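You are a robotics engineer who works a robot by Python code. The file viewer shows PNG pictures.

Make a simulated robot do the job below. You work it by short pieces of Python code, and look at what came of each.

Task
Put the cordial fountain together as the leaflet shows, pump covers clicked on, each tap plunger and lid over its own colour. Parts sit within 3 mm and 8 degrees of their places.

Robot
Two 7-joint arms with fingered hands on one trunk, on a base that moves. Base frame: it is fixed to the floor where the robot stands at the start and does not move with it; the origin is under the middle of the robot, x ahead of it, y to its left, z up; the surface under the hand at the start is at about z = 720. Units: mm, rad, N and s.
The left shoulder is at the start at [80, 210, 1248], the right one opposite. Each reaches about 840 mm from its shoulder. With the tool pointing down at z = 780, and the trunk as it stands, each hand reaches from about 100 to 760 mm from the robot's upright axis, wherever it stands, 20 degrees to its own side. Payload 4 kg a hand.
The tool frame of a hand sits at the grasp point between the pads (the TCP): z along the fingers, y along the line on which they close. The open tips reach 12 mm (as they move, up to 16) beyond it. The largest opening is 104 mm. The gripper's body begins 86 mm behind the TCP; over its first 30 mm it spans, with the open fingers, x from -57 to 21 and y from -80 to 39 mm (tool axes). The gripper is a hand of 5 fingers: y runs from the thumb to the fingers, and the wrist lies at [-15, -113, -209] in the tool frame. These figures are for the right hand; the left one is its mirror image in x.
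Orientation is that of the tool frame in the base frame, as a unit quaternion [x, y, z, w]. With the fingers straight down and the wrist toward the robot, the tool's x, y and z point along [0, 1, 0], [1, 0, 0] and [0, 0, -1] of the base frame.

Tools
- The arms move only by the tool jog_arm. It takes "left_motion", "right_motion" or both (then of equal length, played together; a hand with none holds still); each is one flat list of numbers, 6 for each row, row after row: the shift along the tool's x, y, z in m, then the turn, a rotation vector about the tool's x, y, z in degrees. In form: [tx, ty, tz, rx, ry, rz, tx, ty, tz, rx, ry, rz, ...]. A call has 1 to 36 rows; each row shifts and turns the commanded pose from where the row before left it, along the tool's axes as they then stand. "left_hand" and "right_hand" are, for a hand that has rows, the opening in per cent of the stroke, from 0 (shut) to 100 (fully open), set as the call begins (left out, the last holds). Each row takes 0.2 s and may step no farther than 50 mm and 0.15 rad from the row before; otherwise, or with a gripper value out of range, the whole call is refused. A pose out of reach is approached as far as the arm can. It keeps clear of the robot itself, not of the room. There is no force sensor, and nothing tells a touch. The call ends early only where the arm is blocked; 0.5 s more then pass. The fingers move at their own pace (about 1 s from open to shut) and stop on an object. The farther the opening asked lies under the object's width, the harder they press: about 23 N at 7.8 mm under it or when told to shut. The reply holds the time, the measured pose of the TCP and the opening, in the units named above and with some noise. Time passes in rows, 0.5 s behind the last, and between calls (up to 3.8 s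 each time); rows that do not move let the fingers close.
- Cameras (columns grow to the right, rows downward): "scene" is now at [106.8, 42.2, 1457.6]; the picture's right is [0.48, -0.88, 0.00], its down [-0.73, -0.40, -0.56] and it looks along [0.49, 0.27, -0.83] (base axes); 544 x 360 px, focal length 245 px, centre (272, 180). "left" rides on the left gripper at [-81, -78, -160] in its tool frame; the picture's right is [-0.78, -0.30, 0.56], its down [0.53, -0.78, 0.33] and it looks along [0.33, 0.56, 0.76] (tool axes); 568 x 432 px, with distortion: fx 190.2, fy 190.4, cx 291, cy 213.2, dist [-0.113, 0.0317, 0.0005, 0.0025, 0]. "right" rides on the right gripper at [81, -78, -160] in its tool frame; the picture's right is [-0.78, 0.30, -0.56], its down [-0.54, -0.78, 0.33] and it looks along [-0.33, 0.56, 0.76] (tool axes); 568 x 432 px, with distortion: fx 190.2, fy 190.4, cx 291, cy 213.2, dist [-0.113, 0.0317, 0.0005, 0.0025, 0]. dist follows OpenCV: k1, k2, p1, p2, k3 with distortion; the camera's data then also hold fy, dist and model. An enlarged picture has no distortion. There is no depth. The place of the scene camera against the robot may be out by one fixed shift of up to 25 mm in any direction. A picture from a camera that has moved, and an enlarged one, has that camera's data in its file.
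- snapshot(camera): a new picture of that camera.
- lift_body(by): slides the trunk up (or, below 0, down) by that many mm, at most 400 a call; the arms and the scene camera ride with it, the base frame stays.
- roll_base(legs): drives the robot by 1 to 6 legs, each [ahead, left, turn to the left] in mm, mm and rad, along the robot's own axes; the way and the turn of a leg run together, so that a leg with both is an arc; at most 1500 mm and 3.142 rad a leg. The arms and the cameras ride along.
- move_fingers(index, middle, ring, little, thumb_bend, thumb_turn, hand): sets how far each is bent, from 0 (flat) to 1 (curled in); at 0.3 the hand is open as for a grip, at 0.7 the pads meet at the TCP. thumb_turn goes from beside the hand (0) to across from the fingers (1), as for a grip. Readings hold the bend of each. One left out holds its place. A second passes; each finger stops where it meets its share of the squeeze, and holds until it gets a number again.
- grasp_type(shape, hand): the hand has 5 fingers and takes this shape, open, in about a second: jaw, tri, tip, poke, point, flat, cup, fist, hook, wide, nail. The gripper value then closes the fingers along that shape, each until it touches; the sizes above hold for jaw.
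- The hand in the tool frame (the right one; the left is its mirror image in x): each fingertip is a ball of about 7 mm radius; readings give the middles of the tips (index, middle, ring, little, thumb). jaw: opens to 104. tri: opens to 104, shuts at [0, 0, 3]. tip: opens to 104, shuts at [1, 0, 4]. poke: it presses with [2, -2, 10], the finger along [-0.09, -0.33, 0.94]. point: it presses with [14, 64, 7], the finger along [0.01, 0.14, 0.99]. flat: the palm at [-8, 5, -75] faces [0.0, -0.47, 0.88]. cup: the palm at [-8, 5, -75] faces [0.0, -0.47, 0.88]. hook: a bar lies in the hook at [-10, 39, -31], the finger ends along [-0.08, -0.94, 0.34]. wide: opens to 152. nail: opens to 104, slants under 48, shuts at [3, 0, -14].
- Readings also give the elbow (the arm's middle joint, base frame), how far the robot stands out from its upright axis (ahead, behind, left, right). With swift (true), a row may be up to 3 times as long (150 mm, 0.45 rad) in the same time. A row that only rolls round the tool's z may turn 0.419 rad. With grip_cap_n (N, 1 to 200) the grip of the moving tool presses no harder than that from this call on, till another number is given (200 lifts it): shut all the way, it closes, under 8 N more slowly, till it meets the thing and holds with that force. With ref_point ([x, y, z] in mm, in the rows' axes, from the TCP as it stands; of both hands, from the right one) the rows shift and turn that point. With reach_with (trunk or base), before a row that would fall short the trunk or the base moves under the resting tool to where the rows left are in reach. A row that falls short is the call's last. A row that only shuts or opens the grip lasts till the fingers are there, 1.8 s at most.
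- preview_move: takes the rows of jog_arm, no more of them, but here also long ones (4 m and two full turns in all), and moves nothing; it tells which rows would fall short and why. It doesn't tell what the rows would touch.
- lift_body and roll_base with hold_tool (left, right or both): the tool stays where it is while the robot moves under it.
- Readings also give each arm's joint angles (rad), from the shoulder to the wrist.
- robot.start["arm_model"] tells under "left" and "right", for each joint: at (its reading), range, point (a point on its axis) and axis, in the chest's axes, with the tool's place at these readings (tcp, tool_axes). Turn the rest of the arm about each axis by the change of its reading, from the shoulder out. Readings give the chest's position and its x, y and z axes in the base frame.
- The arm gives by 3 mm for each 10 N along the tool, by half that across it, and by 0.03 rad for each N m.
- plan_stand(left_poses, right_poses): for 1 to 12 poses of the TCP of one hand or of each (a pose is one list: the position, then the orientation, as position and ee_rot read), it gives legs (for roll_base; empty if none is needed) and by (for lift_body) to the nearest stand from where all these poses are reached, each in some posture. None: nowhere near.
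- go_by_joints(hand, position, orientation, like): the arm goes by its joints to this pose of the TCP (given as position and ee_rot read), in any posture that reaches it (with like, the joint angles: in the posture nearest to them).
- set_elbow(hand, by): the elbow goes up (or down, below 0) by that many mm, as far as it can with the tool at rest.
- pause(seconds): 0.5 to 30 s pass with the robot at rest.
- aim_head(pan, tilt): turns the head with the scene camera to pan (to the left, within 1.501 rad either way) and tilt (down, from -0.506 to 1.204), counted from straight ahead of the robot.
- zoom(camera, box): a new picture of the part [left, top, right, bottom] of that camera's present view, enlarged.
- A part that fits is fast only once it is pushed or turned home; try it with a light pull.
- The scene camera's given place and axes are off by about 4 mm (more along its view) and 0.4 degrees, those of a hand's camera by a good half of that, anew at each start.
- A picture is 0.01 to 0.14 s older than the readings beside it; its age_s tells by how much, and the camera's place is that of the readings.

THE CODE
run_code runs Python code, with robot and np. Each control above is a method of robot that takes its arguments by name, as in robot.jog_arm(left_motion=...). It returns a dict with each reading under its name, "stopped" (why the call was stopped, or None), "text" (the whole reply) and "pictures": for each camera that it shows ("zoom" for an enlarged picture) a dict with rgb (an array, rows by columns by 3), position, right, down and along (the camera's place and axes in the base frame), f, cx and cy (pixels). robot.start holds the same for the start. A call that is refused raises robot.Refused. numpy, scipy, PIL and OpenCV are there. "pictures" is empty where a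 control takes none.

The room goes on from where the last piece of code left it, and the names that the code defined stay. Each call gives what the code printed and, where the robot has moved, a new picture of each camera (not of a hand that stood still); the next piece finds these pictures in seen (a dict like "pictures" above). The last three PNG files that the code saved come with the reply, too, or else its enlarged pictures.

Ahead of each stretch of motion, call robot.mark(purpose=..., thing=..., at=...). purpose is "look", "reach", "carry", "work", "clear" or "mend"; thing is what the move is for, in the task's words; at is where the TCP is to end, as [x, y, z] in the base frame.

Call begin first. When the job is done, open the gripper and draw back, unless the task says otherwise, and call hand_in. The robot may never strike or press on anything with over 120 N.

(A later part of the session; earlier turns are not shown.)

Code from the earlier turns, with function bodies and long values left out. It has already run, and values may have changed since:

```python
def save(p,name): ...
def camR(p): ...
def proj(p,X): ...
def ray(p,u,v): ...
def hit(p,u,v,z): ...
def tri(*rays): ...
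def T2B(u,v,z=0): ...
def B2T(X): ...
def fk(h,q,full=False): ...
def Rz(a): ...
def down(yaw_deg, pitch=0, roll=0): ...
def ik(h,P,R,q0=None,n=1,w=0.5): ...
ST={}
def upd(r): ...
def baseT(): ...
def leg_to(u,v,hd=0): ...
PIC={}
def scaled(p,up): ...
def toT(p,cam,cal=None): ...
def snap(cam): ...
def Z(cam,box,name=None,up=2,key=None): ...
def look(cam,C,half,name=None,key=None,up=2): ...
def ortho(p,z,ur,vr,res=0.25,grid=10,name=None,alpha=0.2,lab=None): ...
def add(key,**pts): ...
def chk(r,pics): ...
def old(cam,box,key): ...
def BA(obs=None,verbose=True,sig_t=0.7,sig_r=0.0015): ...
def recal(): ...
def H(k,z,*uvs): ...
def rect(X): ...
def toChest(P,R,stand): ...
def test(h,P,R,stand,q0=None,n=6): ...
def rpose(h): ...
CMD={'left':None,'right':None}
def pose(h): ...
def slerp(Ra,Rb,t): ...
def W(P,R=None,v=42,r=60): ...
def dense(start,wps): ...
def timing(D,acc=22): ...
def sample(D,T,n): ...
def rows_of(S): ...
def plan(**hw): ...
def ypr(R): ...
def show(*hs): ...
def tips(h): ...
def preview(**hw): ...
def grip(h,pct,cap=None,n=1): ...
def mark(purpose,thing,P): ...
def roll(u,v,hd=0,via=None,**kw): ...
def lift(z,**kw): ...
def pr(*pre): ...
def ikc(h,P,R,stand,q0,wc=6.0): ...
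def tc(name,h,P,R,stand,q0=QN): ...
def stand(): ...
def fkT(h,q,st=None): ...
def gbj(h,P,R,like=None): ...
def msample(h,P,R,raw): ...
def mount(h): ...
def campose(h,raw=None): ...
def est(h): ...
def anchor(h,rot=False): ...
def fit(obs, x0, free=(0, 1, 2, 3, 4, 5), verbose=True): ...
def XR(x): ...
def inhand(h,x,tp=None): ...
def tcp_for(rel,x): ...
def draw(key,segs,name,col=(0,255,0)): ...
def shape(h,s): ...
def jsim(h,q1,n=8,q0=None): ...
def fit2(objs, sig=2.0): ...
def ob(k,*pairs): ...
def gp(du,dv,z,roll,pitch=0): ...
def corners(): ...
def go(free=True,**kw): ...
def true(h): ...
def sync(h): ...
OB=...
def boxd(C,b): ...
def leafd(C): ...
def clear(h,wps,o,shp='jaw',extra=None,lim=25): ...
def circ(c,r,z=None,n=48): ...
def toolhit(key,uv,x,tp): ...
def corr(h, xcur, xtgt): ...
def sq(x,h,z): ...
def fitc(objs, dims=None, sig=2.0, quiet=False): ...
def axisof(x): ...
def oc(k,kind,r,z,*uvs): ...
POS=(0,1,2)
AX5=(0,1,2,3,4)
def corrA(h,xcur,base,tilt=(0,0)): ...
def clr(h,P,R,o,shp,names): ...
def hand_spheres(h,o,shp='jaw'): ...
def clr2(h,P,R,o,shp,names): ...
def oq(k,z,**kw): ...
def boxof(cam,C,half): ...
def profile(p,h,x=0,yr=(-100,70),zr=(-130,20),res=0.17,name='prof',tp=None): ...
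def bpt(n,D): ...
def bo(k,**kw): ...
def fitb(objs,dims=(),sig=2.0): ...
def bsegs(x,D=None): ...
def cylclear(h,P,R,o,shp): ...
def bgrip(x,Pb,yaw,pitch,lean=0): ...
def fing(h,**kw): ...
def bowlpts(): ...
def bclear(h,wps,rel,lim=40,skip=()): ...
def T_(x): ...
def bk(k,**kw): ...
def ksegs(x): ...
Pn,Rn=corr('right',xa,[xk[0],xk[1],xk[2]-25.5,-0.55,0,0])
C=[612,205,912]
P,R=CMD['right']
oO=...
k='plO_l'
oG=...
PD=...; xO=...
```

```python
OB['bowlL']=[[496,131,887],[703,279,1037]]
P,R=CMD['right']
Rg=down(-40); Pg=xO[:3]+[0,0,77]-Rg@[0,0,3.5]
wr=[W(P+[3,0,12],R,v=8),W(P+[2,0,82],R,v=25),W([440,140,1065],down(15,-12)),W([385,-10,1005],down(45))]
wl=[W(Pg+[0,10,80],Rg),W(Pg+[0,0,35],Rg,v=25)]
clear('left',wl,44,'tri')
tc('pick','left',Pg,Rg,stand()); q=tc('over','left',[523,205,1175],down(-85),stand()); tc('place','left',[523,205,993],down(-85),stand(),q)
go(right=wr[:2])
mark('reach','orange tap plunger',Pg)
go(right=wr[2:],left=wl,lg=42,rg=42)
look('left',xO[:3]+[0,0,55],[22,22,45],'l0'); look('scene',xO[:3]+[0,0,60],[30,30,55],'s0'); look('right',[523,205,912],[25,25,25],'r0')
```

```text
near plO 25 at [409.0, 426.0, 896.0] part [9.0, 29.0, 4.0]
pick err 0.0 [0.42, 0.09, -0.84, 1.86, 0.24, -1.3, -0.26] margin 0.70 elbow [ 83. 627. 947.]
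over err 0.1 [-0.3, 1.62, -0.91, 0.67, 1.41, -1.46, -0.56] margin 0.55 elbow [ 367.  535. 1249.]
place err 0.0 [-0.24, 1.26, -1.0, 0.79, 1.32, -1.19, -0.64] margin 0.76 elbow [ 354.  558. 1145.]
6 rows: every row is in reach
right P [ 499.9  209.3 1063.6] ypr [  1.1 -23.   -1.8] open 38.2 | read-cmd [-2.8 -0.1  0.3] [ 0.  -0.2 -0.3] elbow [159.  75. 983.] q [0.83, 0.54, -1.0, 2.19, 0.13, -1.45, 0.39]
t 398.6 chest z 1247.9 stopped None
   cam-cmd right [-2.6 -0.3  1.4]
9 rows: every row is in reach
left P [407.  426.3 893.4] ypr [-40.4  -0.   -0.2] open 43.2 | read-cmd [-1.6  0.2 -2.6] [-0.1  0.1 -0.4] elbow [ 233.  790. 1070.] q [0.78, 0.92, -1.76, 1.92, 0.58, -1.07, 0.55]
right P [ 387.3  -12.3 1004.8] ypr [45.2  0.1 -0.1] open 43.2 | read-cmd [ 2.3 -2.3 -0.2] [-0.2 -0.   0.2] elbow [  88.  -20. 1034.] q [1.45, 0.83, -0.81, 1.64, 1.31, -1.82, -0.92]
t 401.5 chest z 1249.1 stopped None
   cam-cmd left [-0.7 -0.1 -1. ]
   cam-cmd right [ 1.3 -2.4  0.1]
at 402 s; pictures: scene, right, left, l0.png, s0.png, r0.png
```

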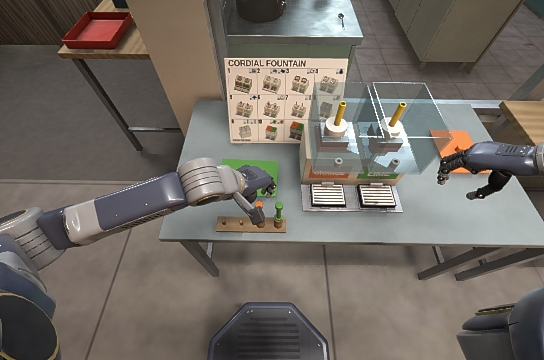

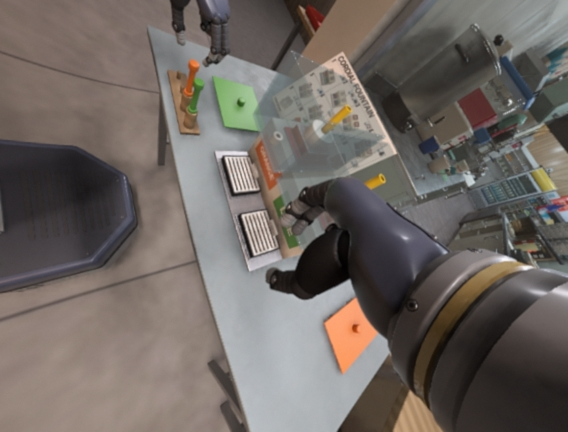

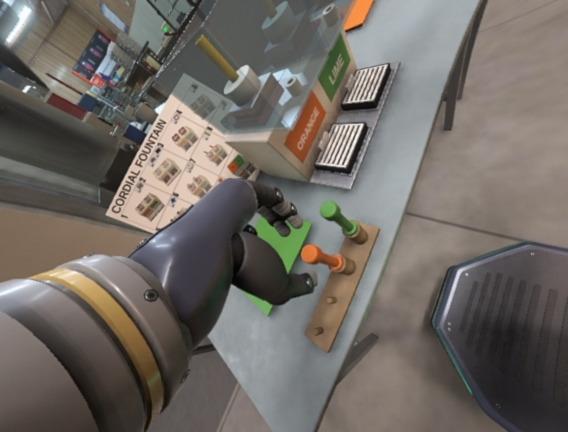

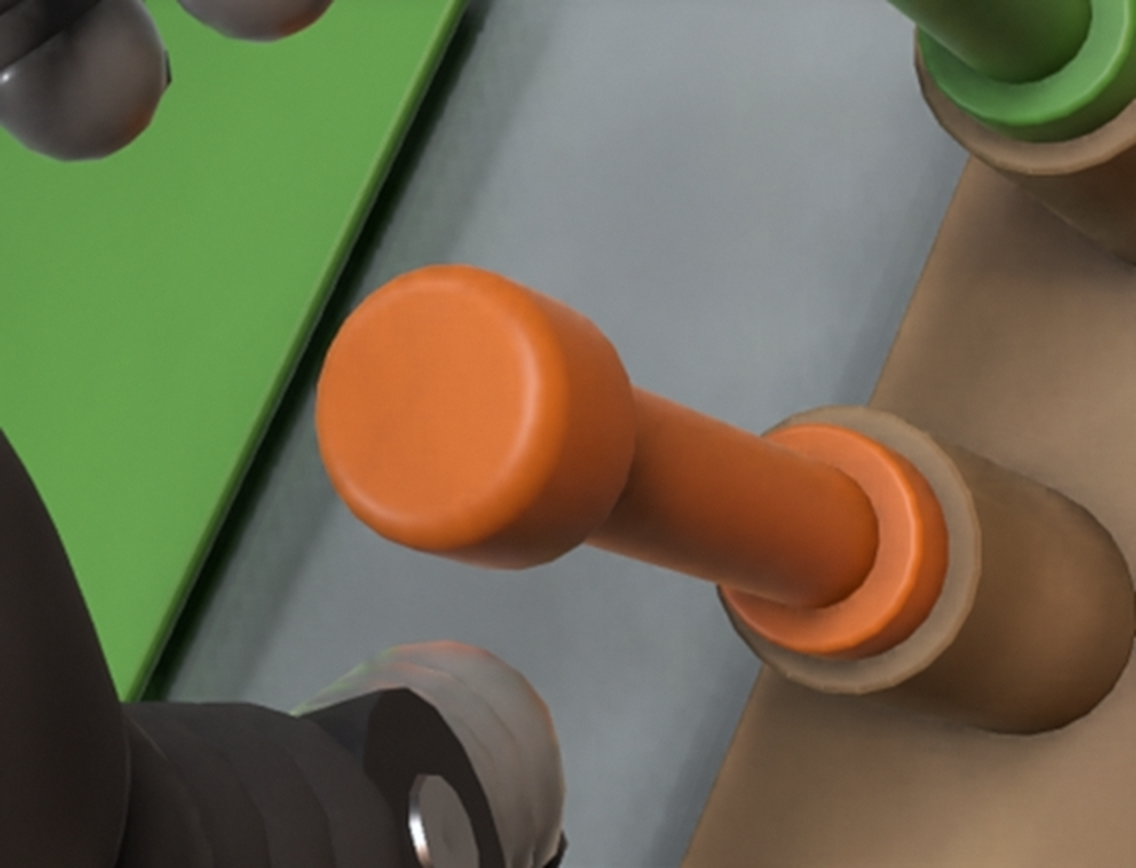

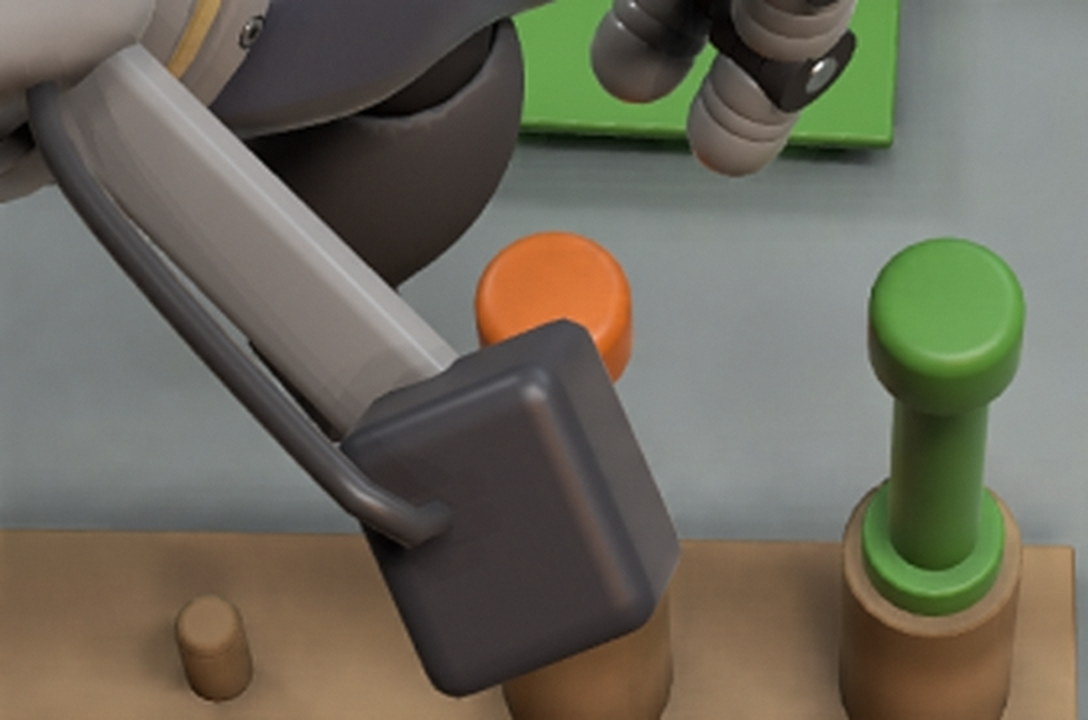

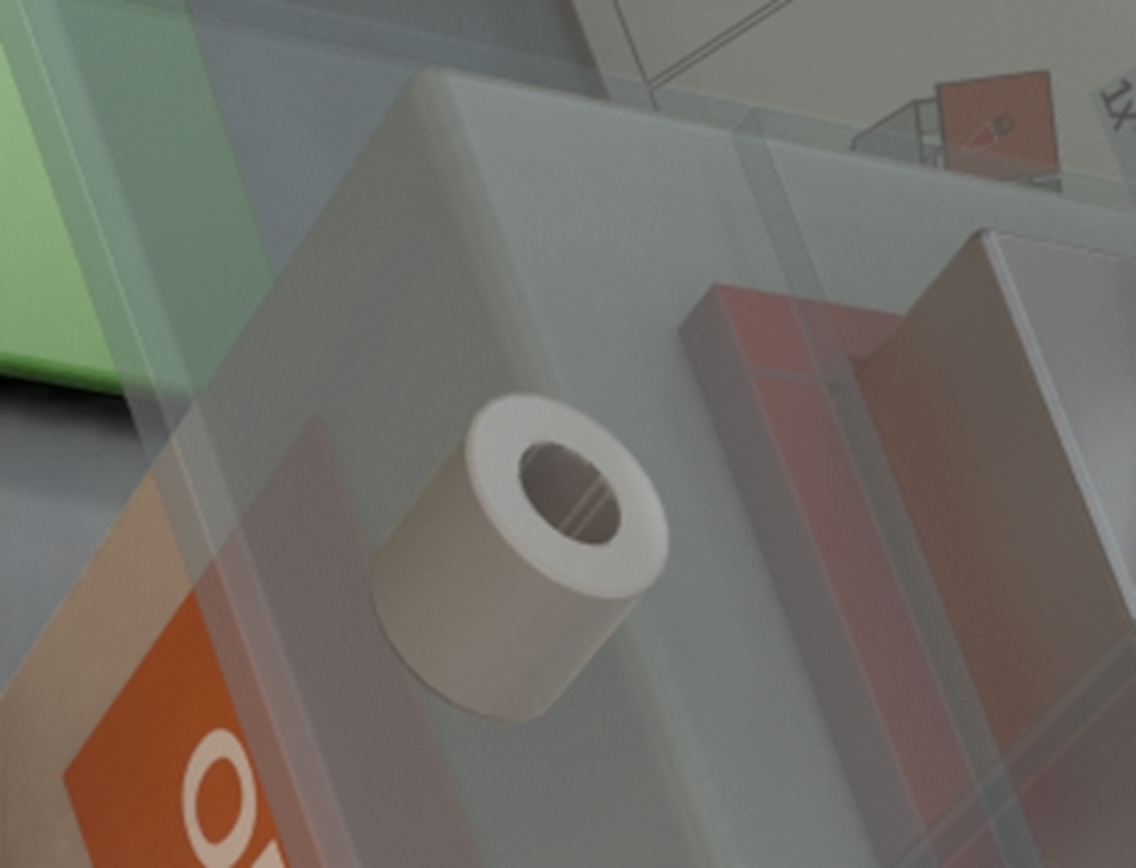

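```python
PD={k:float(v) for k,v in PD.items()}
oO=oc('l0','c',PD['rh'],PD['zh0'],(515,569),(636,420),(600,535),(612,343))+oc('l0','c',PD['rh'],PD['zh1'],(316,410),(450,264),(350,312),(350,510))+oc('l0','c',PD['rs'],PD['hc'],(878,535),(850,592),(860,487))+oc('l0','c',PD['rc'],0,(948,550),(905,638),(915,470))+oc('s0','c',PD['rh'],PD['zh1'],(553,232),(500,252),(607,252))+oc('s0','s',PD['rh'],PD['zh1'],(475,305),(633,320))
xO=fitc([(oO,xO,POS)])[0][0]
print('in tool',est('left')[1].T@(xO[:3]+[0,0,77]-est('left')[0]))
PIC['sLr']=PIC['r0']
look('scene',[523,205,908],[18,18,16],'sLs'); look('left',[523,205,908],[18,18,16],'sLl'); look('scene',[523,45,908],[18,18,16],'sRs')
```

```text
fit [408.9 426.7 781.6   0.    0. ]
dims {} res [0, 1, 8, 2, 1, 0, 3, 0, 1, 3, 1, 1, 1, 1, 0, 0, 1, 0, 1] shifts {'l0': [-0.6, 0.1, -0.2], 's0': [0.6, -0.1, 0.2]}
in tool [ 1.3  0.6 35.8]
at 402 s; pictures: sLs.png, sLl.png, sRs.png
```

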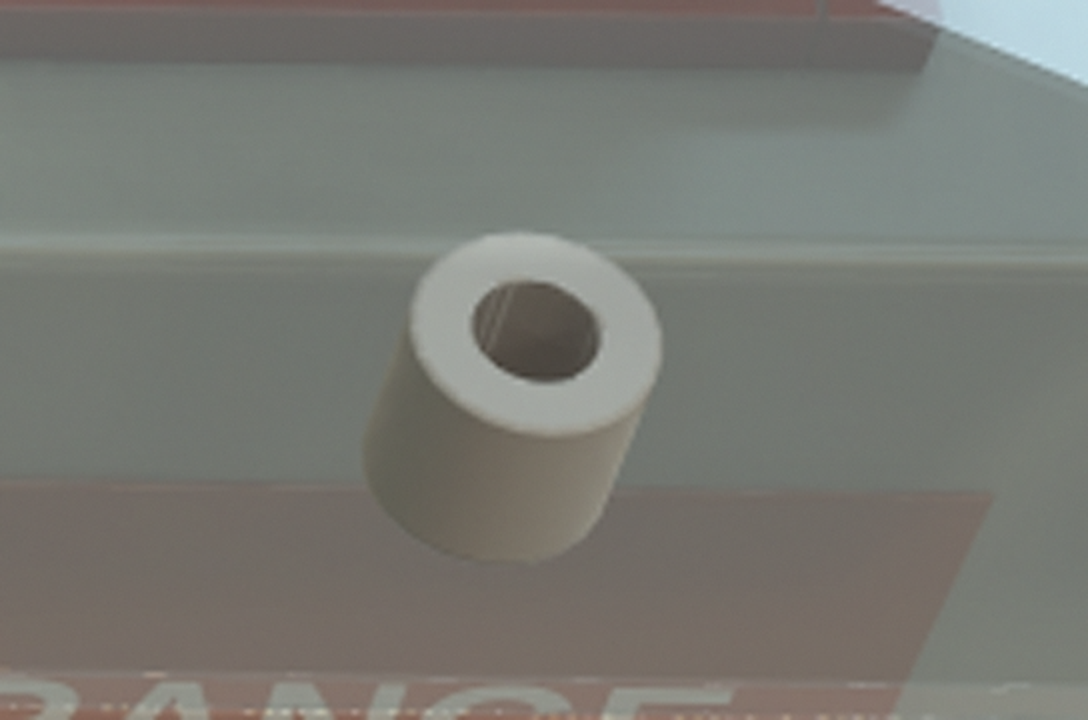

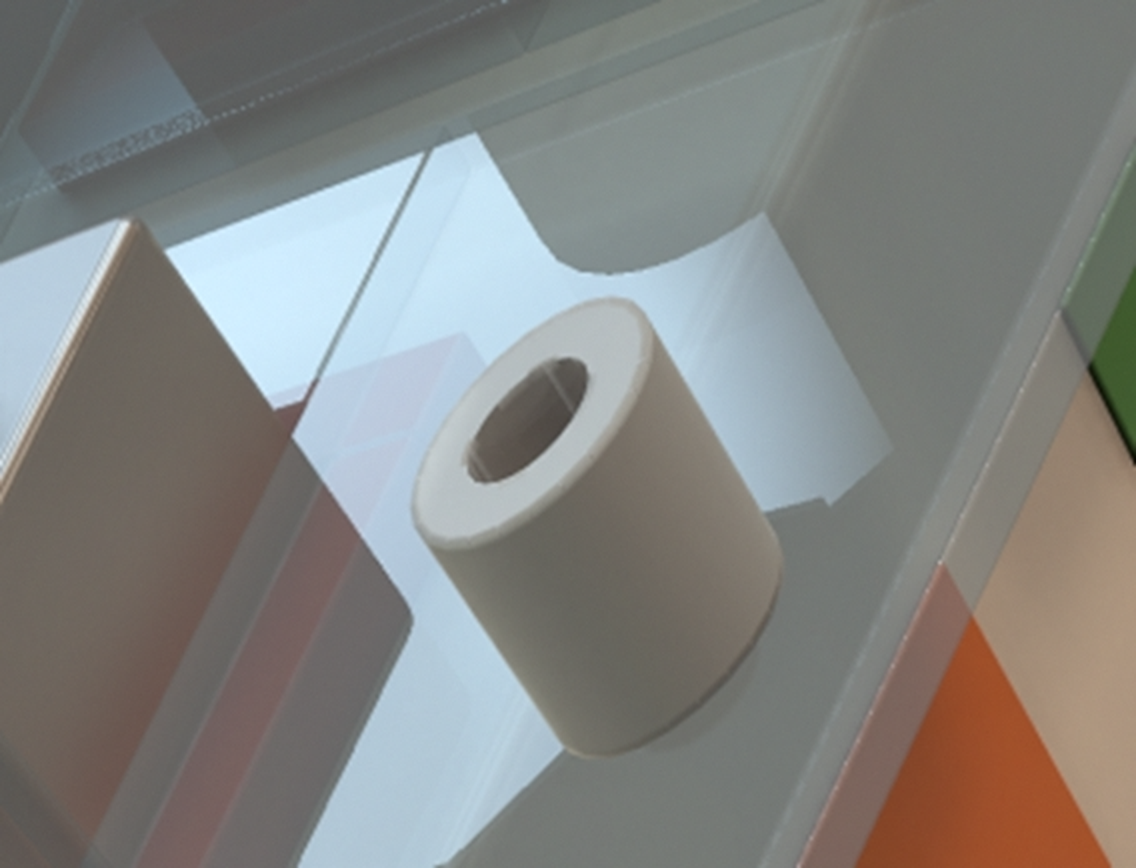

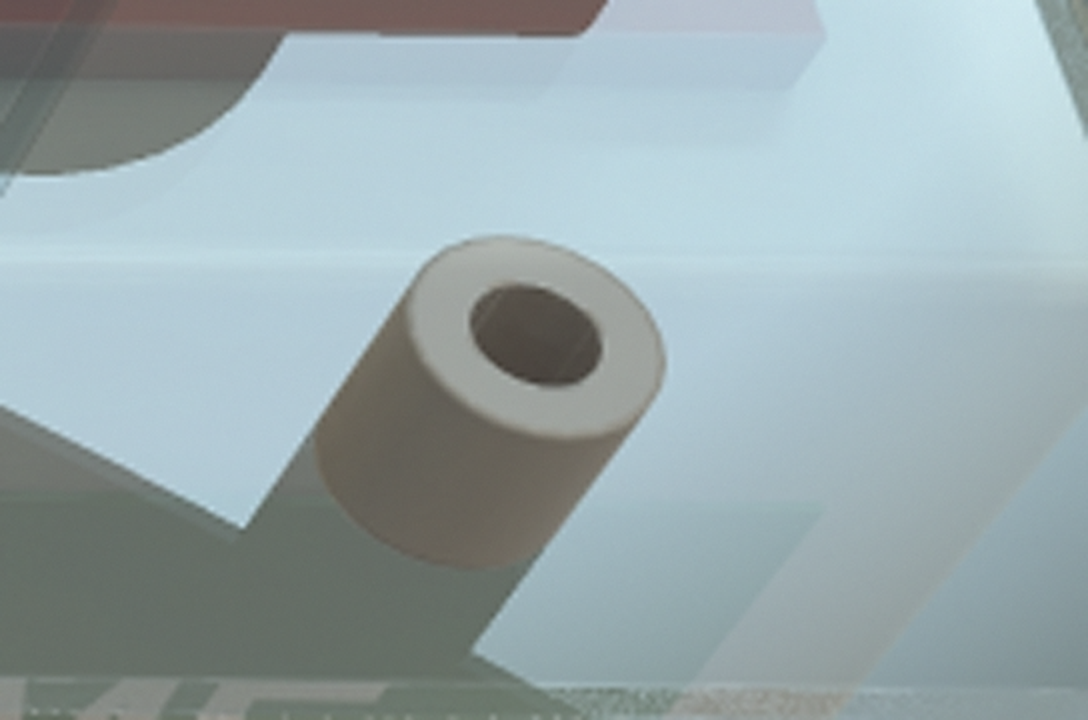

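```python
os_=oc('sLs','c','ri',0,(472,326),(535,280),(601,338),(545,383))+oc('sLs','c','ro',-0.5,(411,318),(525,232),(662,345),(550,436))+oc('sLs','c','ro','zb',(520,564),(362,462),(420,540))
os_+=oc('sLl','c','ri',0,(465,463),(570,357),(588,380),(485,483),(510,390),(550,450))+oc('sLl','c','ro',-0.5,(413,500),(612,296),(455,548),(500,358))+oc('sLl','c','ro','zb',(600,757),(782,570),(710,698))
os_+=oc('sLr','c','ri',0,(519,470),(548,441),(622,520),(595,546))+oc('sLr','c','ro',-0.5,(467,445),(525,393),(668,540),(615,598))+oc('sLr','c','ro','zb',(510,722),(371,580),(420,678))
(xsL,),SD=fitc([(os_,[523,205,912,0,0],POS)],dict(ri=5.6,ro=11,zb=-20))
P,R=CMD['left']; Pg=xO[:3]+[0,0,76.5]-Rg@[0,0,3.3]; Pc=Pg+(P-est('left')[0])*0.7
go(left=[W(Pc+[0,0,9],Rg,v=14),W(Pc,Rg,v=6)])
grip('left',0,cap=9,n=4)
look('left',xO[:3]+[0,0,50],[22,22,45],'l0'); look('right',xO[:3]+[0,0,50],[30,30,60],'r0')
```

```text
fit [524.4 204.8 911.3   0.    0. ]
dims {'ri': 5.6, 'ro': 11.0, 'zb': -19.8} res [0, 1, 1, 1, 2, 2, 1, 1, 0, 0, 1, 1, 2, 0, 0, 2, 3, 0, 3, 2, 2, 0, 2, 2, 1, 0, 1, 1, 0, 2, 1, 0, 1, 2, 1] shifts {'sLs': [-0.0, -0.3, 0.6], 'sLl': [0.3, -0.4, -1.6], 'sLr': [-0.3, 0.8, 1.0]}
4 rows: every row is in reach
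left P [409.4 425.7 862.9] ypr [-40.4  -0.   -0.2] open 43.2 | read-cmd [-0.3 -1.   0.4] [-0.1  0.1 -0.4] elbow [ 221.  795. 1060.] q [0.8, 0.87, -1.83, 1.86, 0.52, -0.99, 0.53]
t 402.7 chest z 1249.1 stopped None
   cam-cmd left [-1.  -0.2  1.6]
left P [409.3 425.3 862.6] ypr [-40.4  -0.1  -0.1] open 15.0 | read-cmd [-0.3 -1.4  0.1] [-0.1 -0.  -0.4] elbow [ 221.  794. 1057.] q [0.8, 0.87, -1.83, 1.86, 0.52, -0.99, 0.53]
t 405.6 chest z 1249.1 stopped None
[[-8.8, 12.4, 4.6], [8.5, 15.7, 3.9], [24.6, -7.5, -64.0], [36.3, -6.5, -69.1], [0.2, -15.3, 3.0]]
at 406 s; pictures: scene, left, l0.png, r0.png
```

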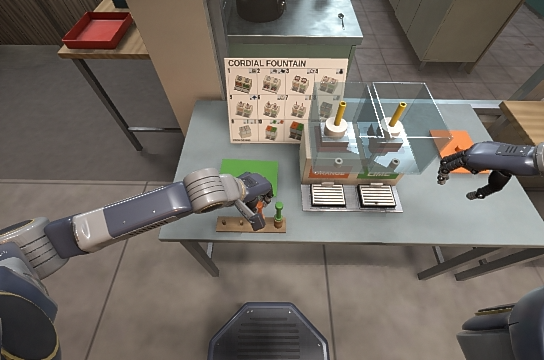

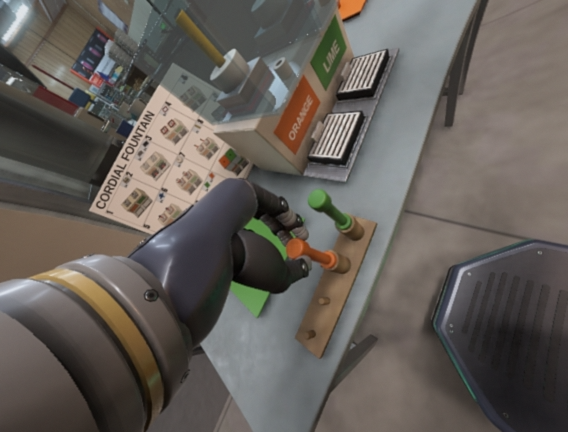

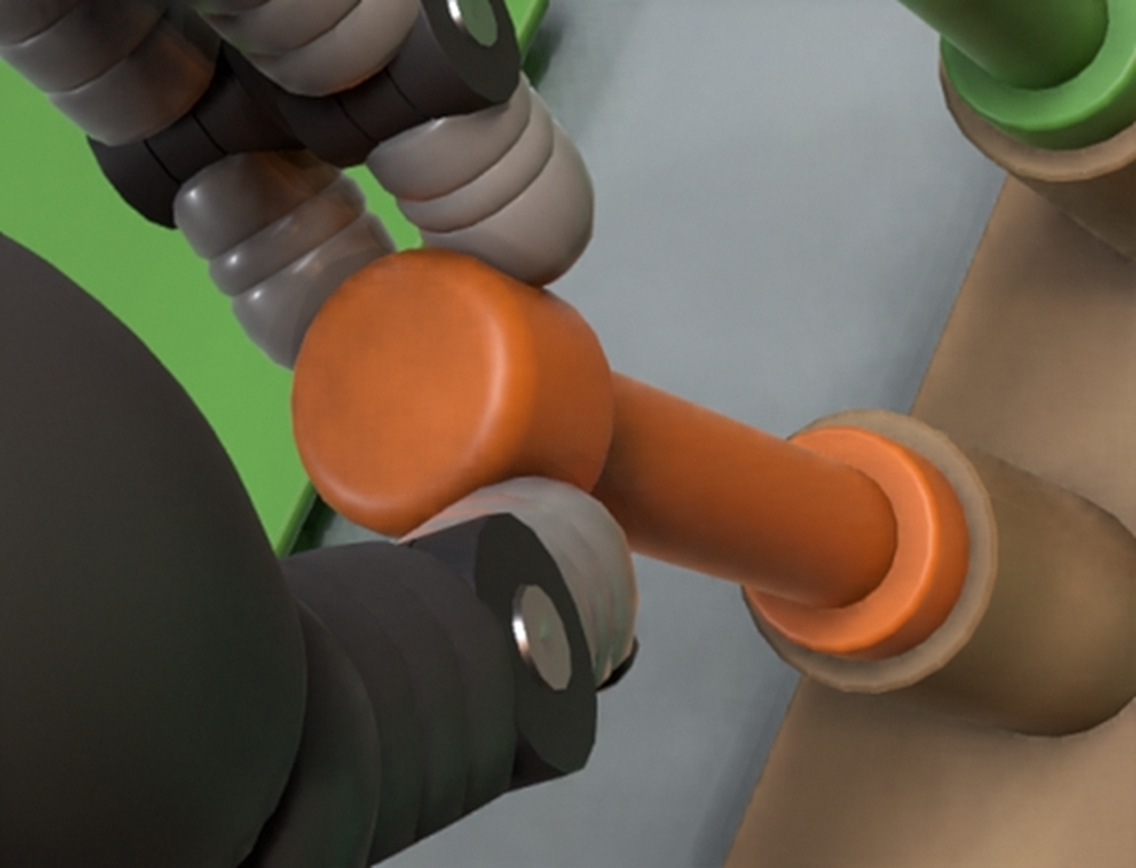

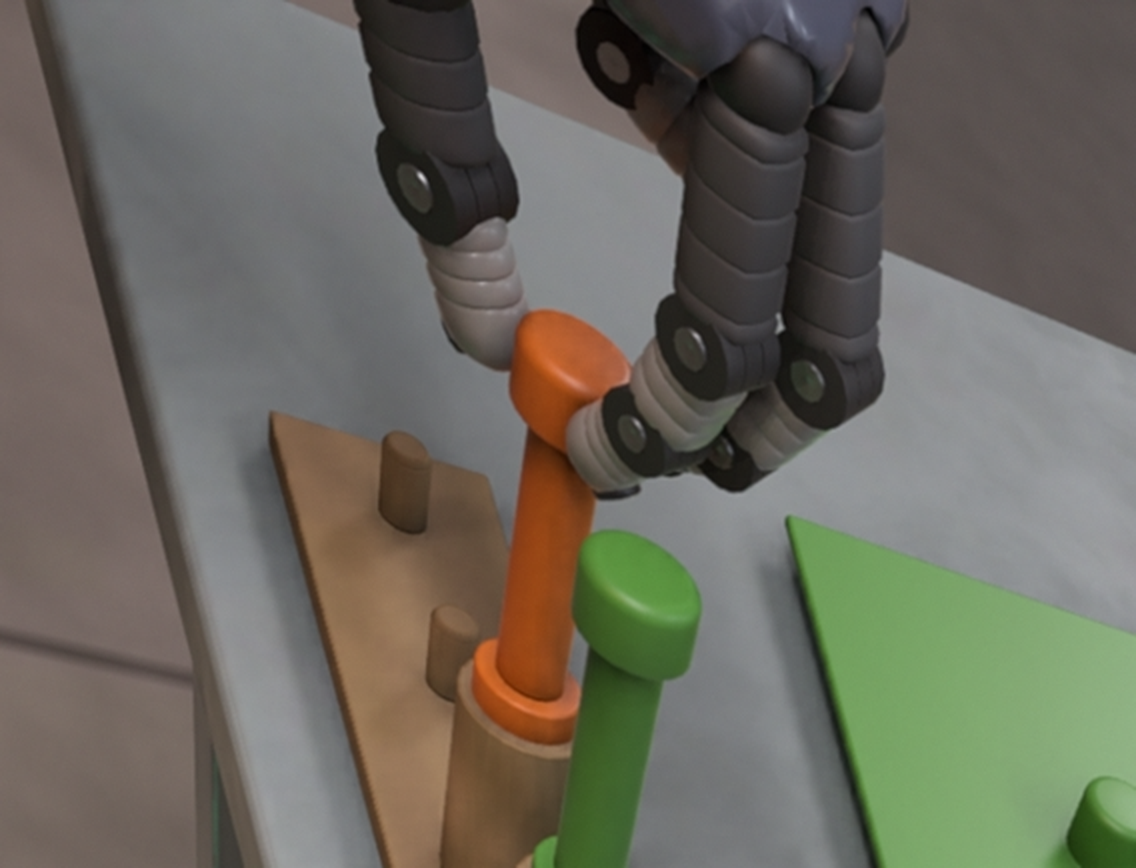

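```python
P,R=CMD['left']; del OB['plO']
mark('carry','orange tap plunger to its seat',xsL[:3]+[0,0,80])
go(left=[W(P+[0,0,15],R,v=6),W(P+[0,0,62],R,v=11),W(P+[5,-10,170],R,v=36)])
C=est('left')[0]-[0,0,70]
look('right',C,[22,22,72],'r0'); look('left',C,[20,20,70],'l0'); look('scene',C,[22,22,72],'s0')
```

```text
11 rows: every row is in reach
left P [ 413.7  417.1 1036.4] ypr [-40.4  -0.   -0.2] open 14.6 | read-cmd [-1.   0.4  3.9] [-0.1  0.1 -0.4] elbow [ 295.  776. 1138.] q [0.58, 1.2, -1.35, 2.03, 0.94, -1.39, 0.62]
t 408.3 chest z 1248.9 stopped None
   cam-cmd left [-0.9 -1.1  2.9]
at 408 s; pictures: scene, left, r0.png, l0.png, s0.png
```

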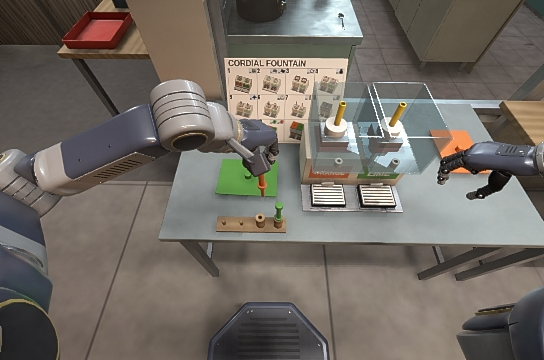

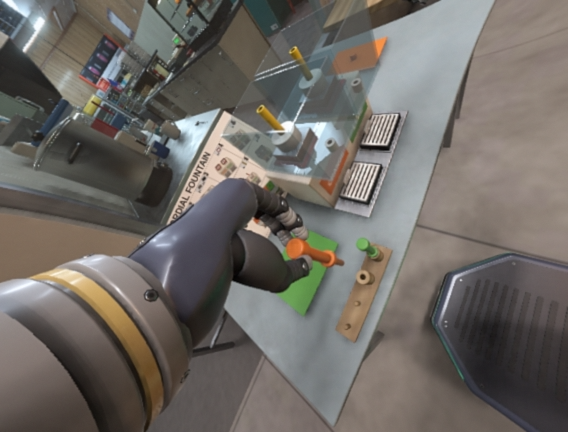

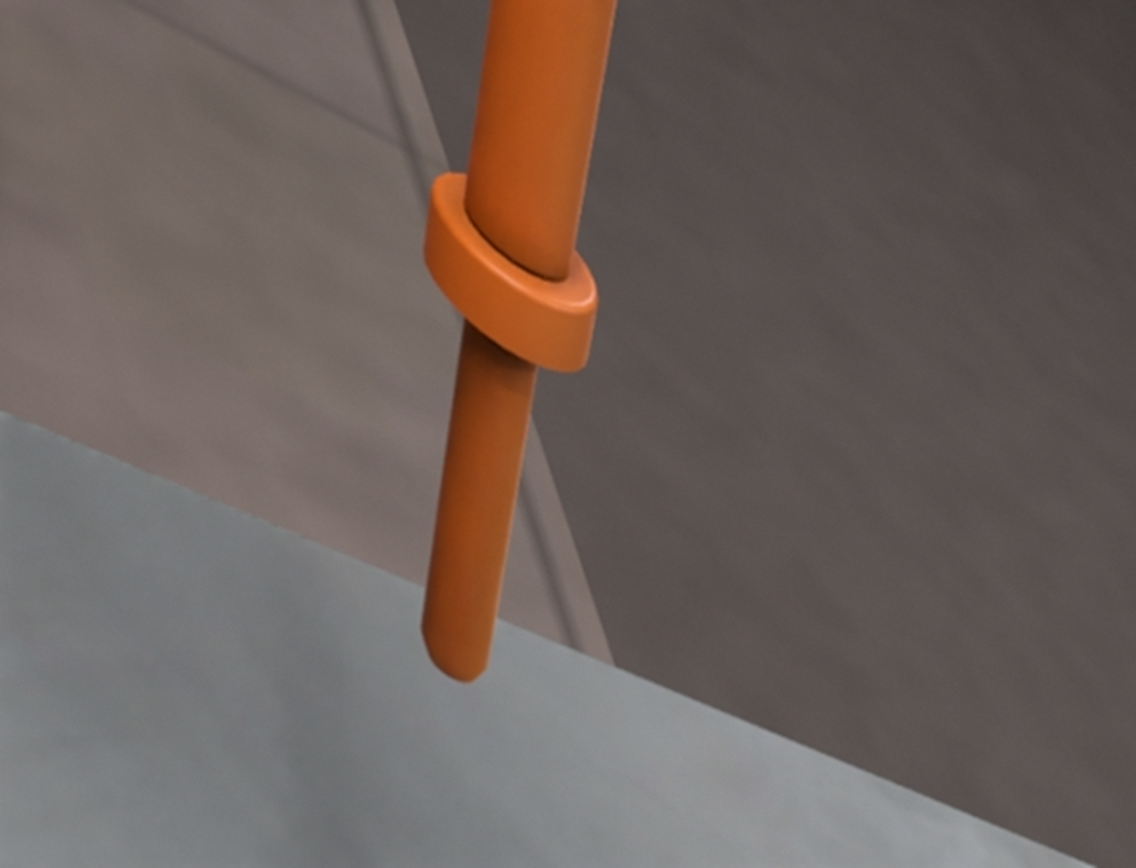

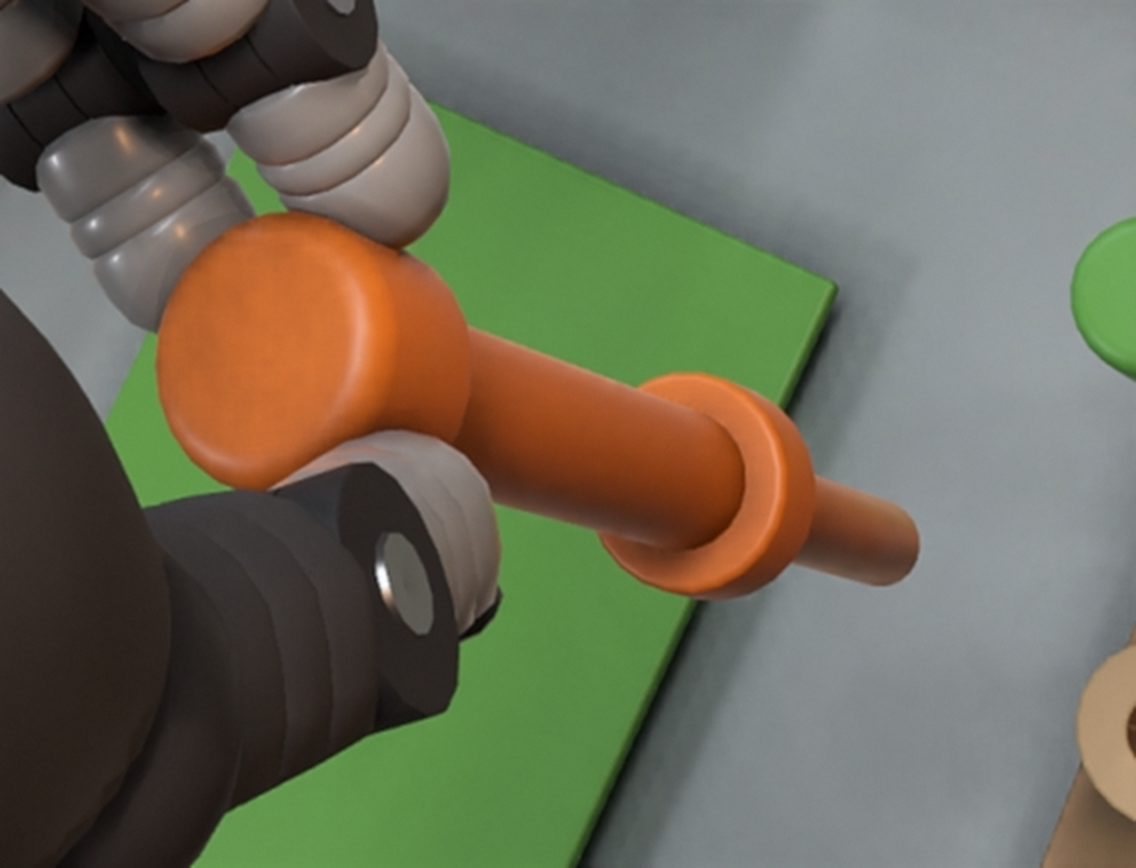

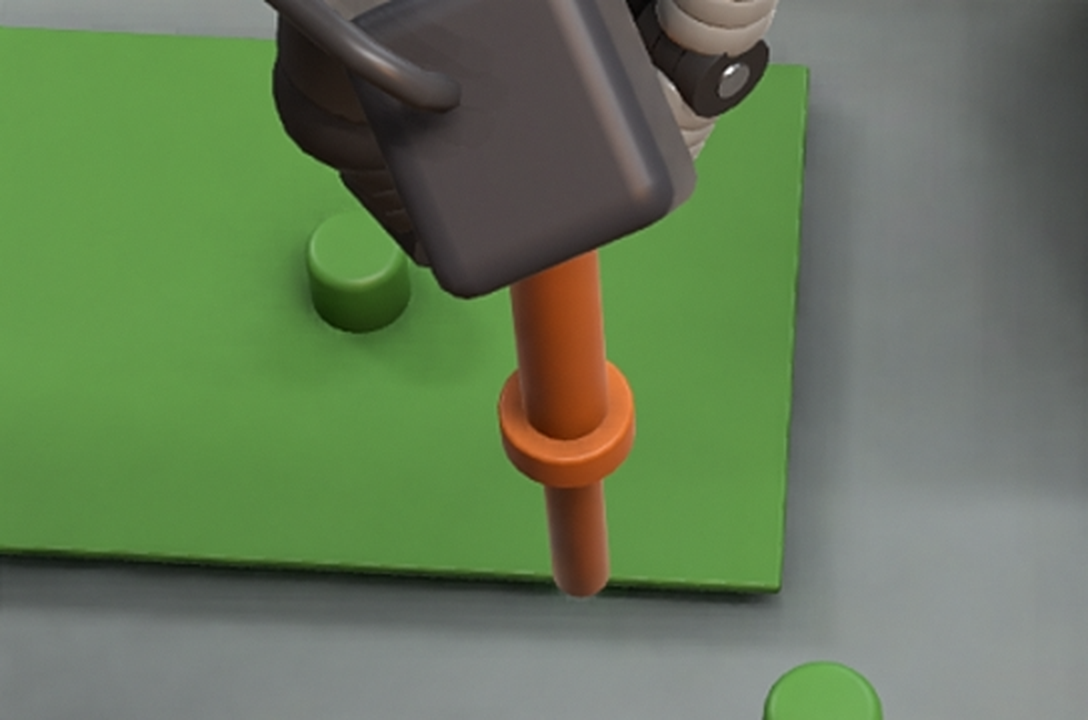

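```python
oO=oc('r0','s','rt',0,(458,350),(428,590),(533,385),(490,650))+oc('r0','c','rt','zt',(422,632),(440,668),(466,683))+oc('r0','c',PD['rc'],0.5,(424,258),(460,312),(520,358),(570,373))+oc('r0','s',PD['rs'],0,(490,20),(470,160),(612,20),(578,230))+oc('r0','c',PD['rs'],PD['hc'],(500,252),(550,280))
oO+=oc('l0','s','rt',0,(830,481),(890,502),(810,567),(860,582))+oc('l0','c','rt','zt',(920,545),(905,576),(910,517))+oc('l0','c',PD['rc'],0.5,(815,500),(780,578),(730,598))+oc('l0','s',PD['rs'],0,(500,337),(680,404),(520,510),(600,533))+oc('l0','c',PD['rh'],PD['zh1'],(157,360),(290,212),(190,262),(190,452))
oO+=oc('s0','s','rt',0,(546,500),(551,570),(604,500),(608,570))+oc('s0','c','rt','zt',(581,598))+oc('s0','s',PD['rs'],0,(512,300),(522,400),(599,270),(607,400))+oc('s0','c',PD['rc'],0.5,(570,487),(525,472),(618,468))
(xp,),d_=fitc([(oO,[414,417,956,0,0],AX5)],dict(rt=5,zt=-48)); PD.update({k:float(v) for k,v in d_.items()})
Pe,Re=est('left'); print(Re.T@(xp[:3]-Pe),Re.T@axisof(xp))
```

```text
fit [413.3 413.3 954.   -0.2   0.9]
dims {'rt': 4.8, 'zt': -47.5} res [2, 0, 1, 1, 2, 2, 3, 1, 1, 0, 1, 2, 1, 1, 2, 2, 1, 1, 2, 1, 0, 2, 4, 1, 1, 4, 1, 1, 2, 1, 2, 2, 3, 3, 4, 0, 2, 1, 1, 0, 0, 1, 0, 1, 0, 1, 2] shifts {'r0': [0.2, 3.6, 0.5], 'l0': [-0.4, -1.0, -0.6], 's0': [0.2, -2.6, 0.1]}
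[-2.3  1.5 81.9] [ 0. -0. -1.]
at 408 s; pictures: none, as the robot has not moved
```

```python
P,R=CMD['left']; Rp=down(-84); relp=np.array([-1.3,0.6,81.5]); PD['zt']=-48.
Pp=xsL[:3]+[0,0,8+48]-Rp@relp; print(Pp)
# clearance of the hand to the front wall (inner face u=501, rim 1036) when the plunger is home
for yaw in(-78,-84,-90):
    Rr=down(yaw); Pf=xsL[:3]-Rr@relp
    for o in(15,32):
        C,r=hand_spheres('left',o,'tri'); X=C@Rr.T+Pf; d=boxd(X,[[497.5,131,887],[501.5,279,1036]])-r; print(yaw,o,round(d.min(),1),C[d.argmin()].round())
wl=[W([450,360,1150],slerp(R,Rp,0.4)),W([500,280,1188],slerp(R,Rp,0.8)),W([Pp[0]+3,Pp[1]+8,1188],Rp,v=30),W([Pp[0]+3,Pp[1],1160],Rp,v=20),W(Pp+[1,0,20],Rp,v=26),W(Pp,Rp,v=9)]
preview(left=wl+[W(Pp-[0,0,58],Rp)])
go(left=wl)
C=xsL[:3]+[0,0,28]
look('right',C,[16,16,42],'r0'); look('left',C+[0,0,30],[18,18,68],'l0'); look('scene',C,[16,16,42],'s0')
```

```text
[ 525.6  205.5 1048.8]
-78 15 2.8 [ -0. -39. -55.]
-78 32 2.1 [ -0. -44. -55.]
-84 15 6.2 [ -0. -39. -55.]
-84 32 5.8 [ -0. -44. -55.]
-90 15 2.5 [-12.  40. -35.]
-90 32 2.5 [-12.  40. -35.]
19 rows: every row is in reach
17 rows: every row is in reach
left P [ 525.5  205.9 1051.2] ypr [-84.1   0.1  -0.1] open 14.3 | read-cmd [-0.1  0.4  2.4] [ 0.1  0.1 -0.1] elbow [ 366.  565. 1190.] q [-0.22, 1.41, -1.1, 0.8, 1.45, -1.23, -0.57]
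t 412.8 chest z 1248.3 stopped None
   cam-cmd left [-1.8  0.8  3. ]
at 413 s; pictures: scene, left, r0.png, l0.png, s0.png
```

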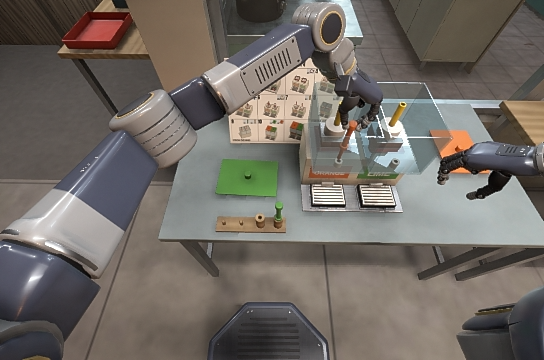

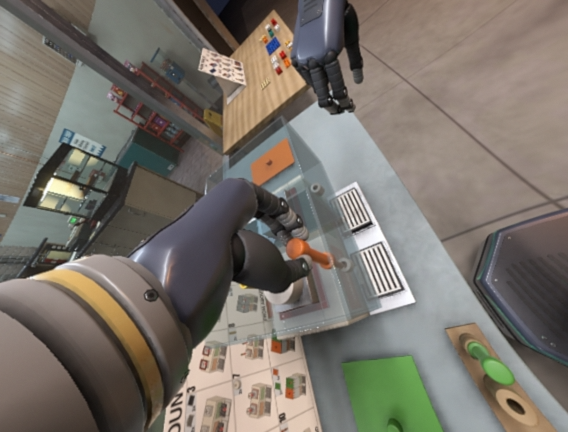

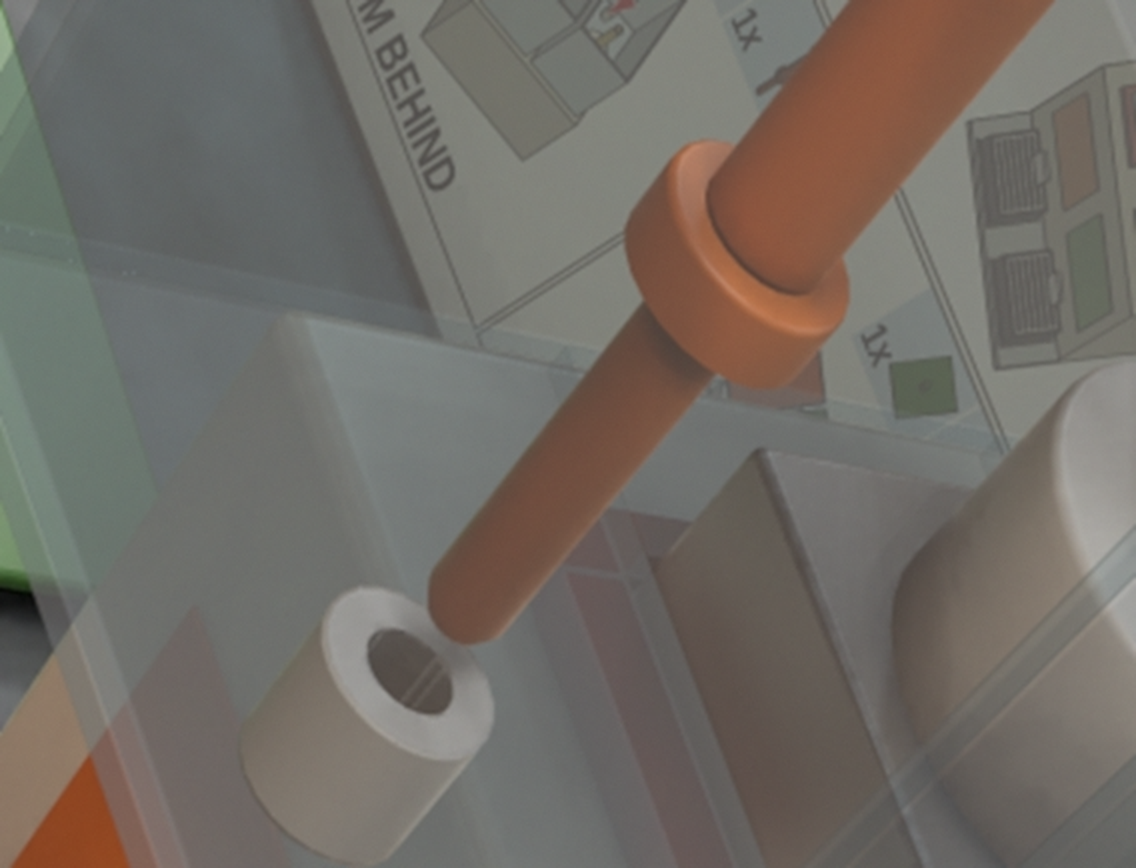

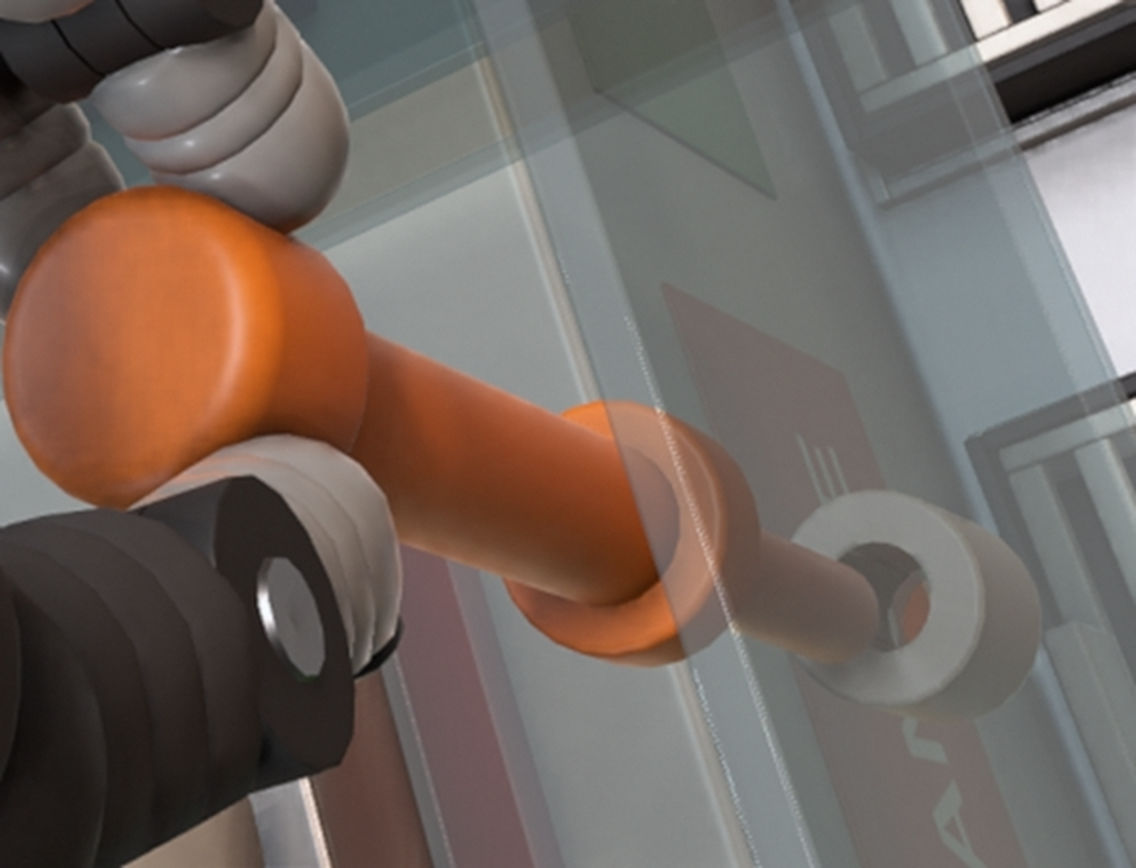

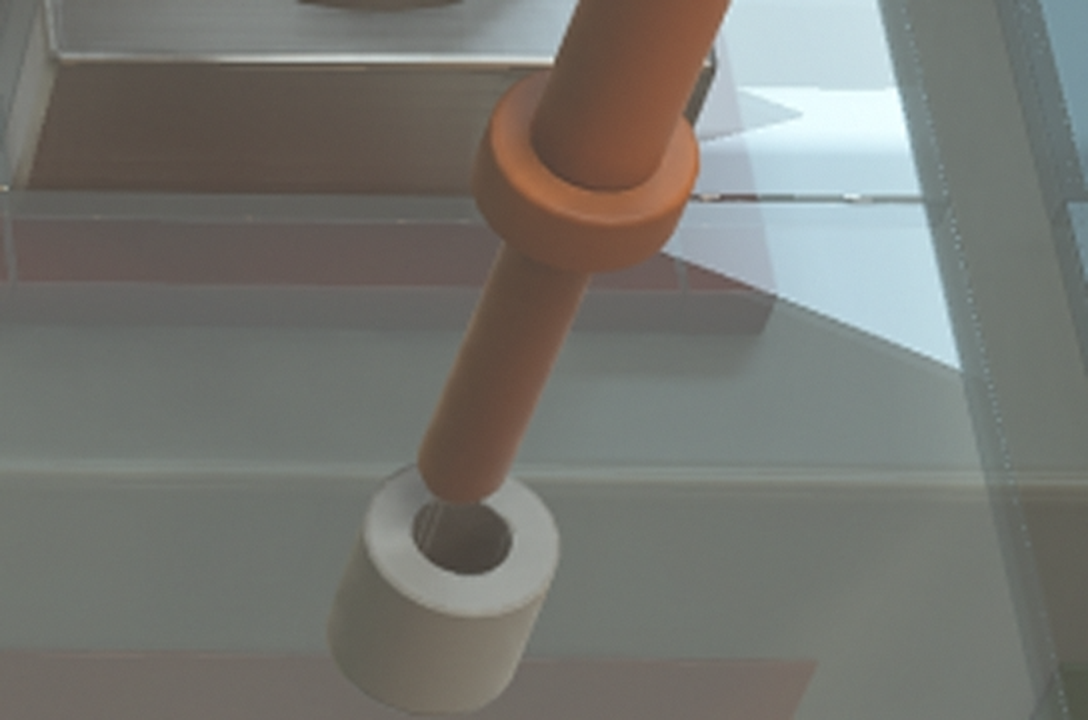

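```python
RT_=4.85; ZC=48.
oO=oc('r0','s',RT_,0,(600,357),(460,533),(690,400),(520,615))+oc('r0','c',RT_,0.3,(428,595),(440,628),(472,644))+oc('r0','c',PD['rc'],ZC+.5,(625,240),(655,310),(710,370),(765,388))+oc('r0','s',PD['rs'],ZC,(820,40),(730,152),(1020,40),(850,248))
oO+=oc('l0','s',RT_,0,(780,537),(840,561),(760,641),(815,660))+oc('l0','c',RT_,0.3,(878,615),(866,646),(865,578))+oc('l0','c',PD['rc'],ZC+.5,(760,540),(730,630),(670,665))+oc('l0','s',PD['rs'],ZC,(400,345),(560,414),(430,549),(540,592))+oc('l0','c',PD['rh'],ZC+PD['zh1'],(4,360),(160,186),(45,243),(45,468))
oO+=oc('s0','s',RT_,0,(495,265),(425,440),(582,295),(512,465))+oc('s0','c',RT_,0.3,(460,504),(428,488))+oc('s0','s',PD['rs'],ZC,(570,22),(538,112),(722,22),(668,145))+oc('s0','c',PD['rc'],ZC+.5,(590,273),(510,244),(660,252))
os_=oc('r0','c',5.6,0,(367,650),(395,628),(454,695),(430,716))+oc('r0','c',11,-.5,(322,630),(372,587),(494,710),(445,761))+oc('r0','c',11,-19.8,(240,742),(290,830))
os_+=oc('l0','c',5.6,0,(880,542),(930,598),(890,650))+oc('l0','c',11,-.5,(880,490),(985,600),(885,708))+oc('l0','c',11,-19.8,(1042,620),(950,722))
os_+=oc('s0','c',5.6,0,(412,533),(513,543),(468,576))+oc('s0','c',11,-.5,(363,525),(560,550),(475,617))+oc('s0','c',11,-19.8,(328,632),(440,715))
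(xp,xs),_=fitc([(oO,[524,205,921,0,0],AX5),(os_,xsL,POS)])
```

```text
fit [526.2 206.9 920.3  -0.8  -1.1]
fit [523.7 204.9 912.2   0.    0. ]
dims {} res [0, 3, 3, 1, 2, 3, 2, 1, 4, 1, 2, 2, 1, 2, 3, 1, 3, 1, 0, 3, 4, 0, 3, 7, 5, 0, 3, 2, 3, 2, 3, 3, 4, 0, 1, 1, 1, 2, 2, 3, 1, 0, 1, 1, 0, 3, 2, 1, 2, 1, 2, 1, 1, 1, 1, 4, 1, 2, 2, 1, 1, 0, 1, 2, 1, 0, 2, 0, 1, 1, 1, 1] shifts {'r0': [-0.2, 2.1, 1.0], 'l0': [0.3, -1.7, -1.9], 's0': [-0.1, -0.4, 0.9]}
at 413 s; pictures: none, as the robot has not moved
```

```python
Pn,Rn=corrA('left',xp,xs[:3]+[0,0,1.7]); print(Pn-CMD['left'][0],ypr(Rn))
go(left=[W(Pn+[0,0,3],Rn,v=3),W(Pn,Rn,v=3)])
C=xsL[:3]+[0,0,6]
look('right',C,[12,12,16],'r0'); look('left',C,[12,12,16],'l0'); look('scene',C,[12,12,16],'s0')
```

```text
[-0.7  0.4 -6.4] [-84.   -1.   -0.9]
left P [ 524.9  205.4 1044.1] ypr [-84.1  -1.   -0.9] open 14.7 | read-cmd [ 0.  -0.6  1.7] [ 0.  -0.1 -0.1] elbow [ 364.  569. 1182.] q [-0.21, 1.38, -1.09, 0.8, 1.46, -1.21, -0.58]
t 413.7 chest z 1248.3 stopped None
   cam-cmd left [0.5 0.  1. ]
at 414 s; pictures: scene, left, r0.png, l0.png, s0.png
```

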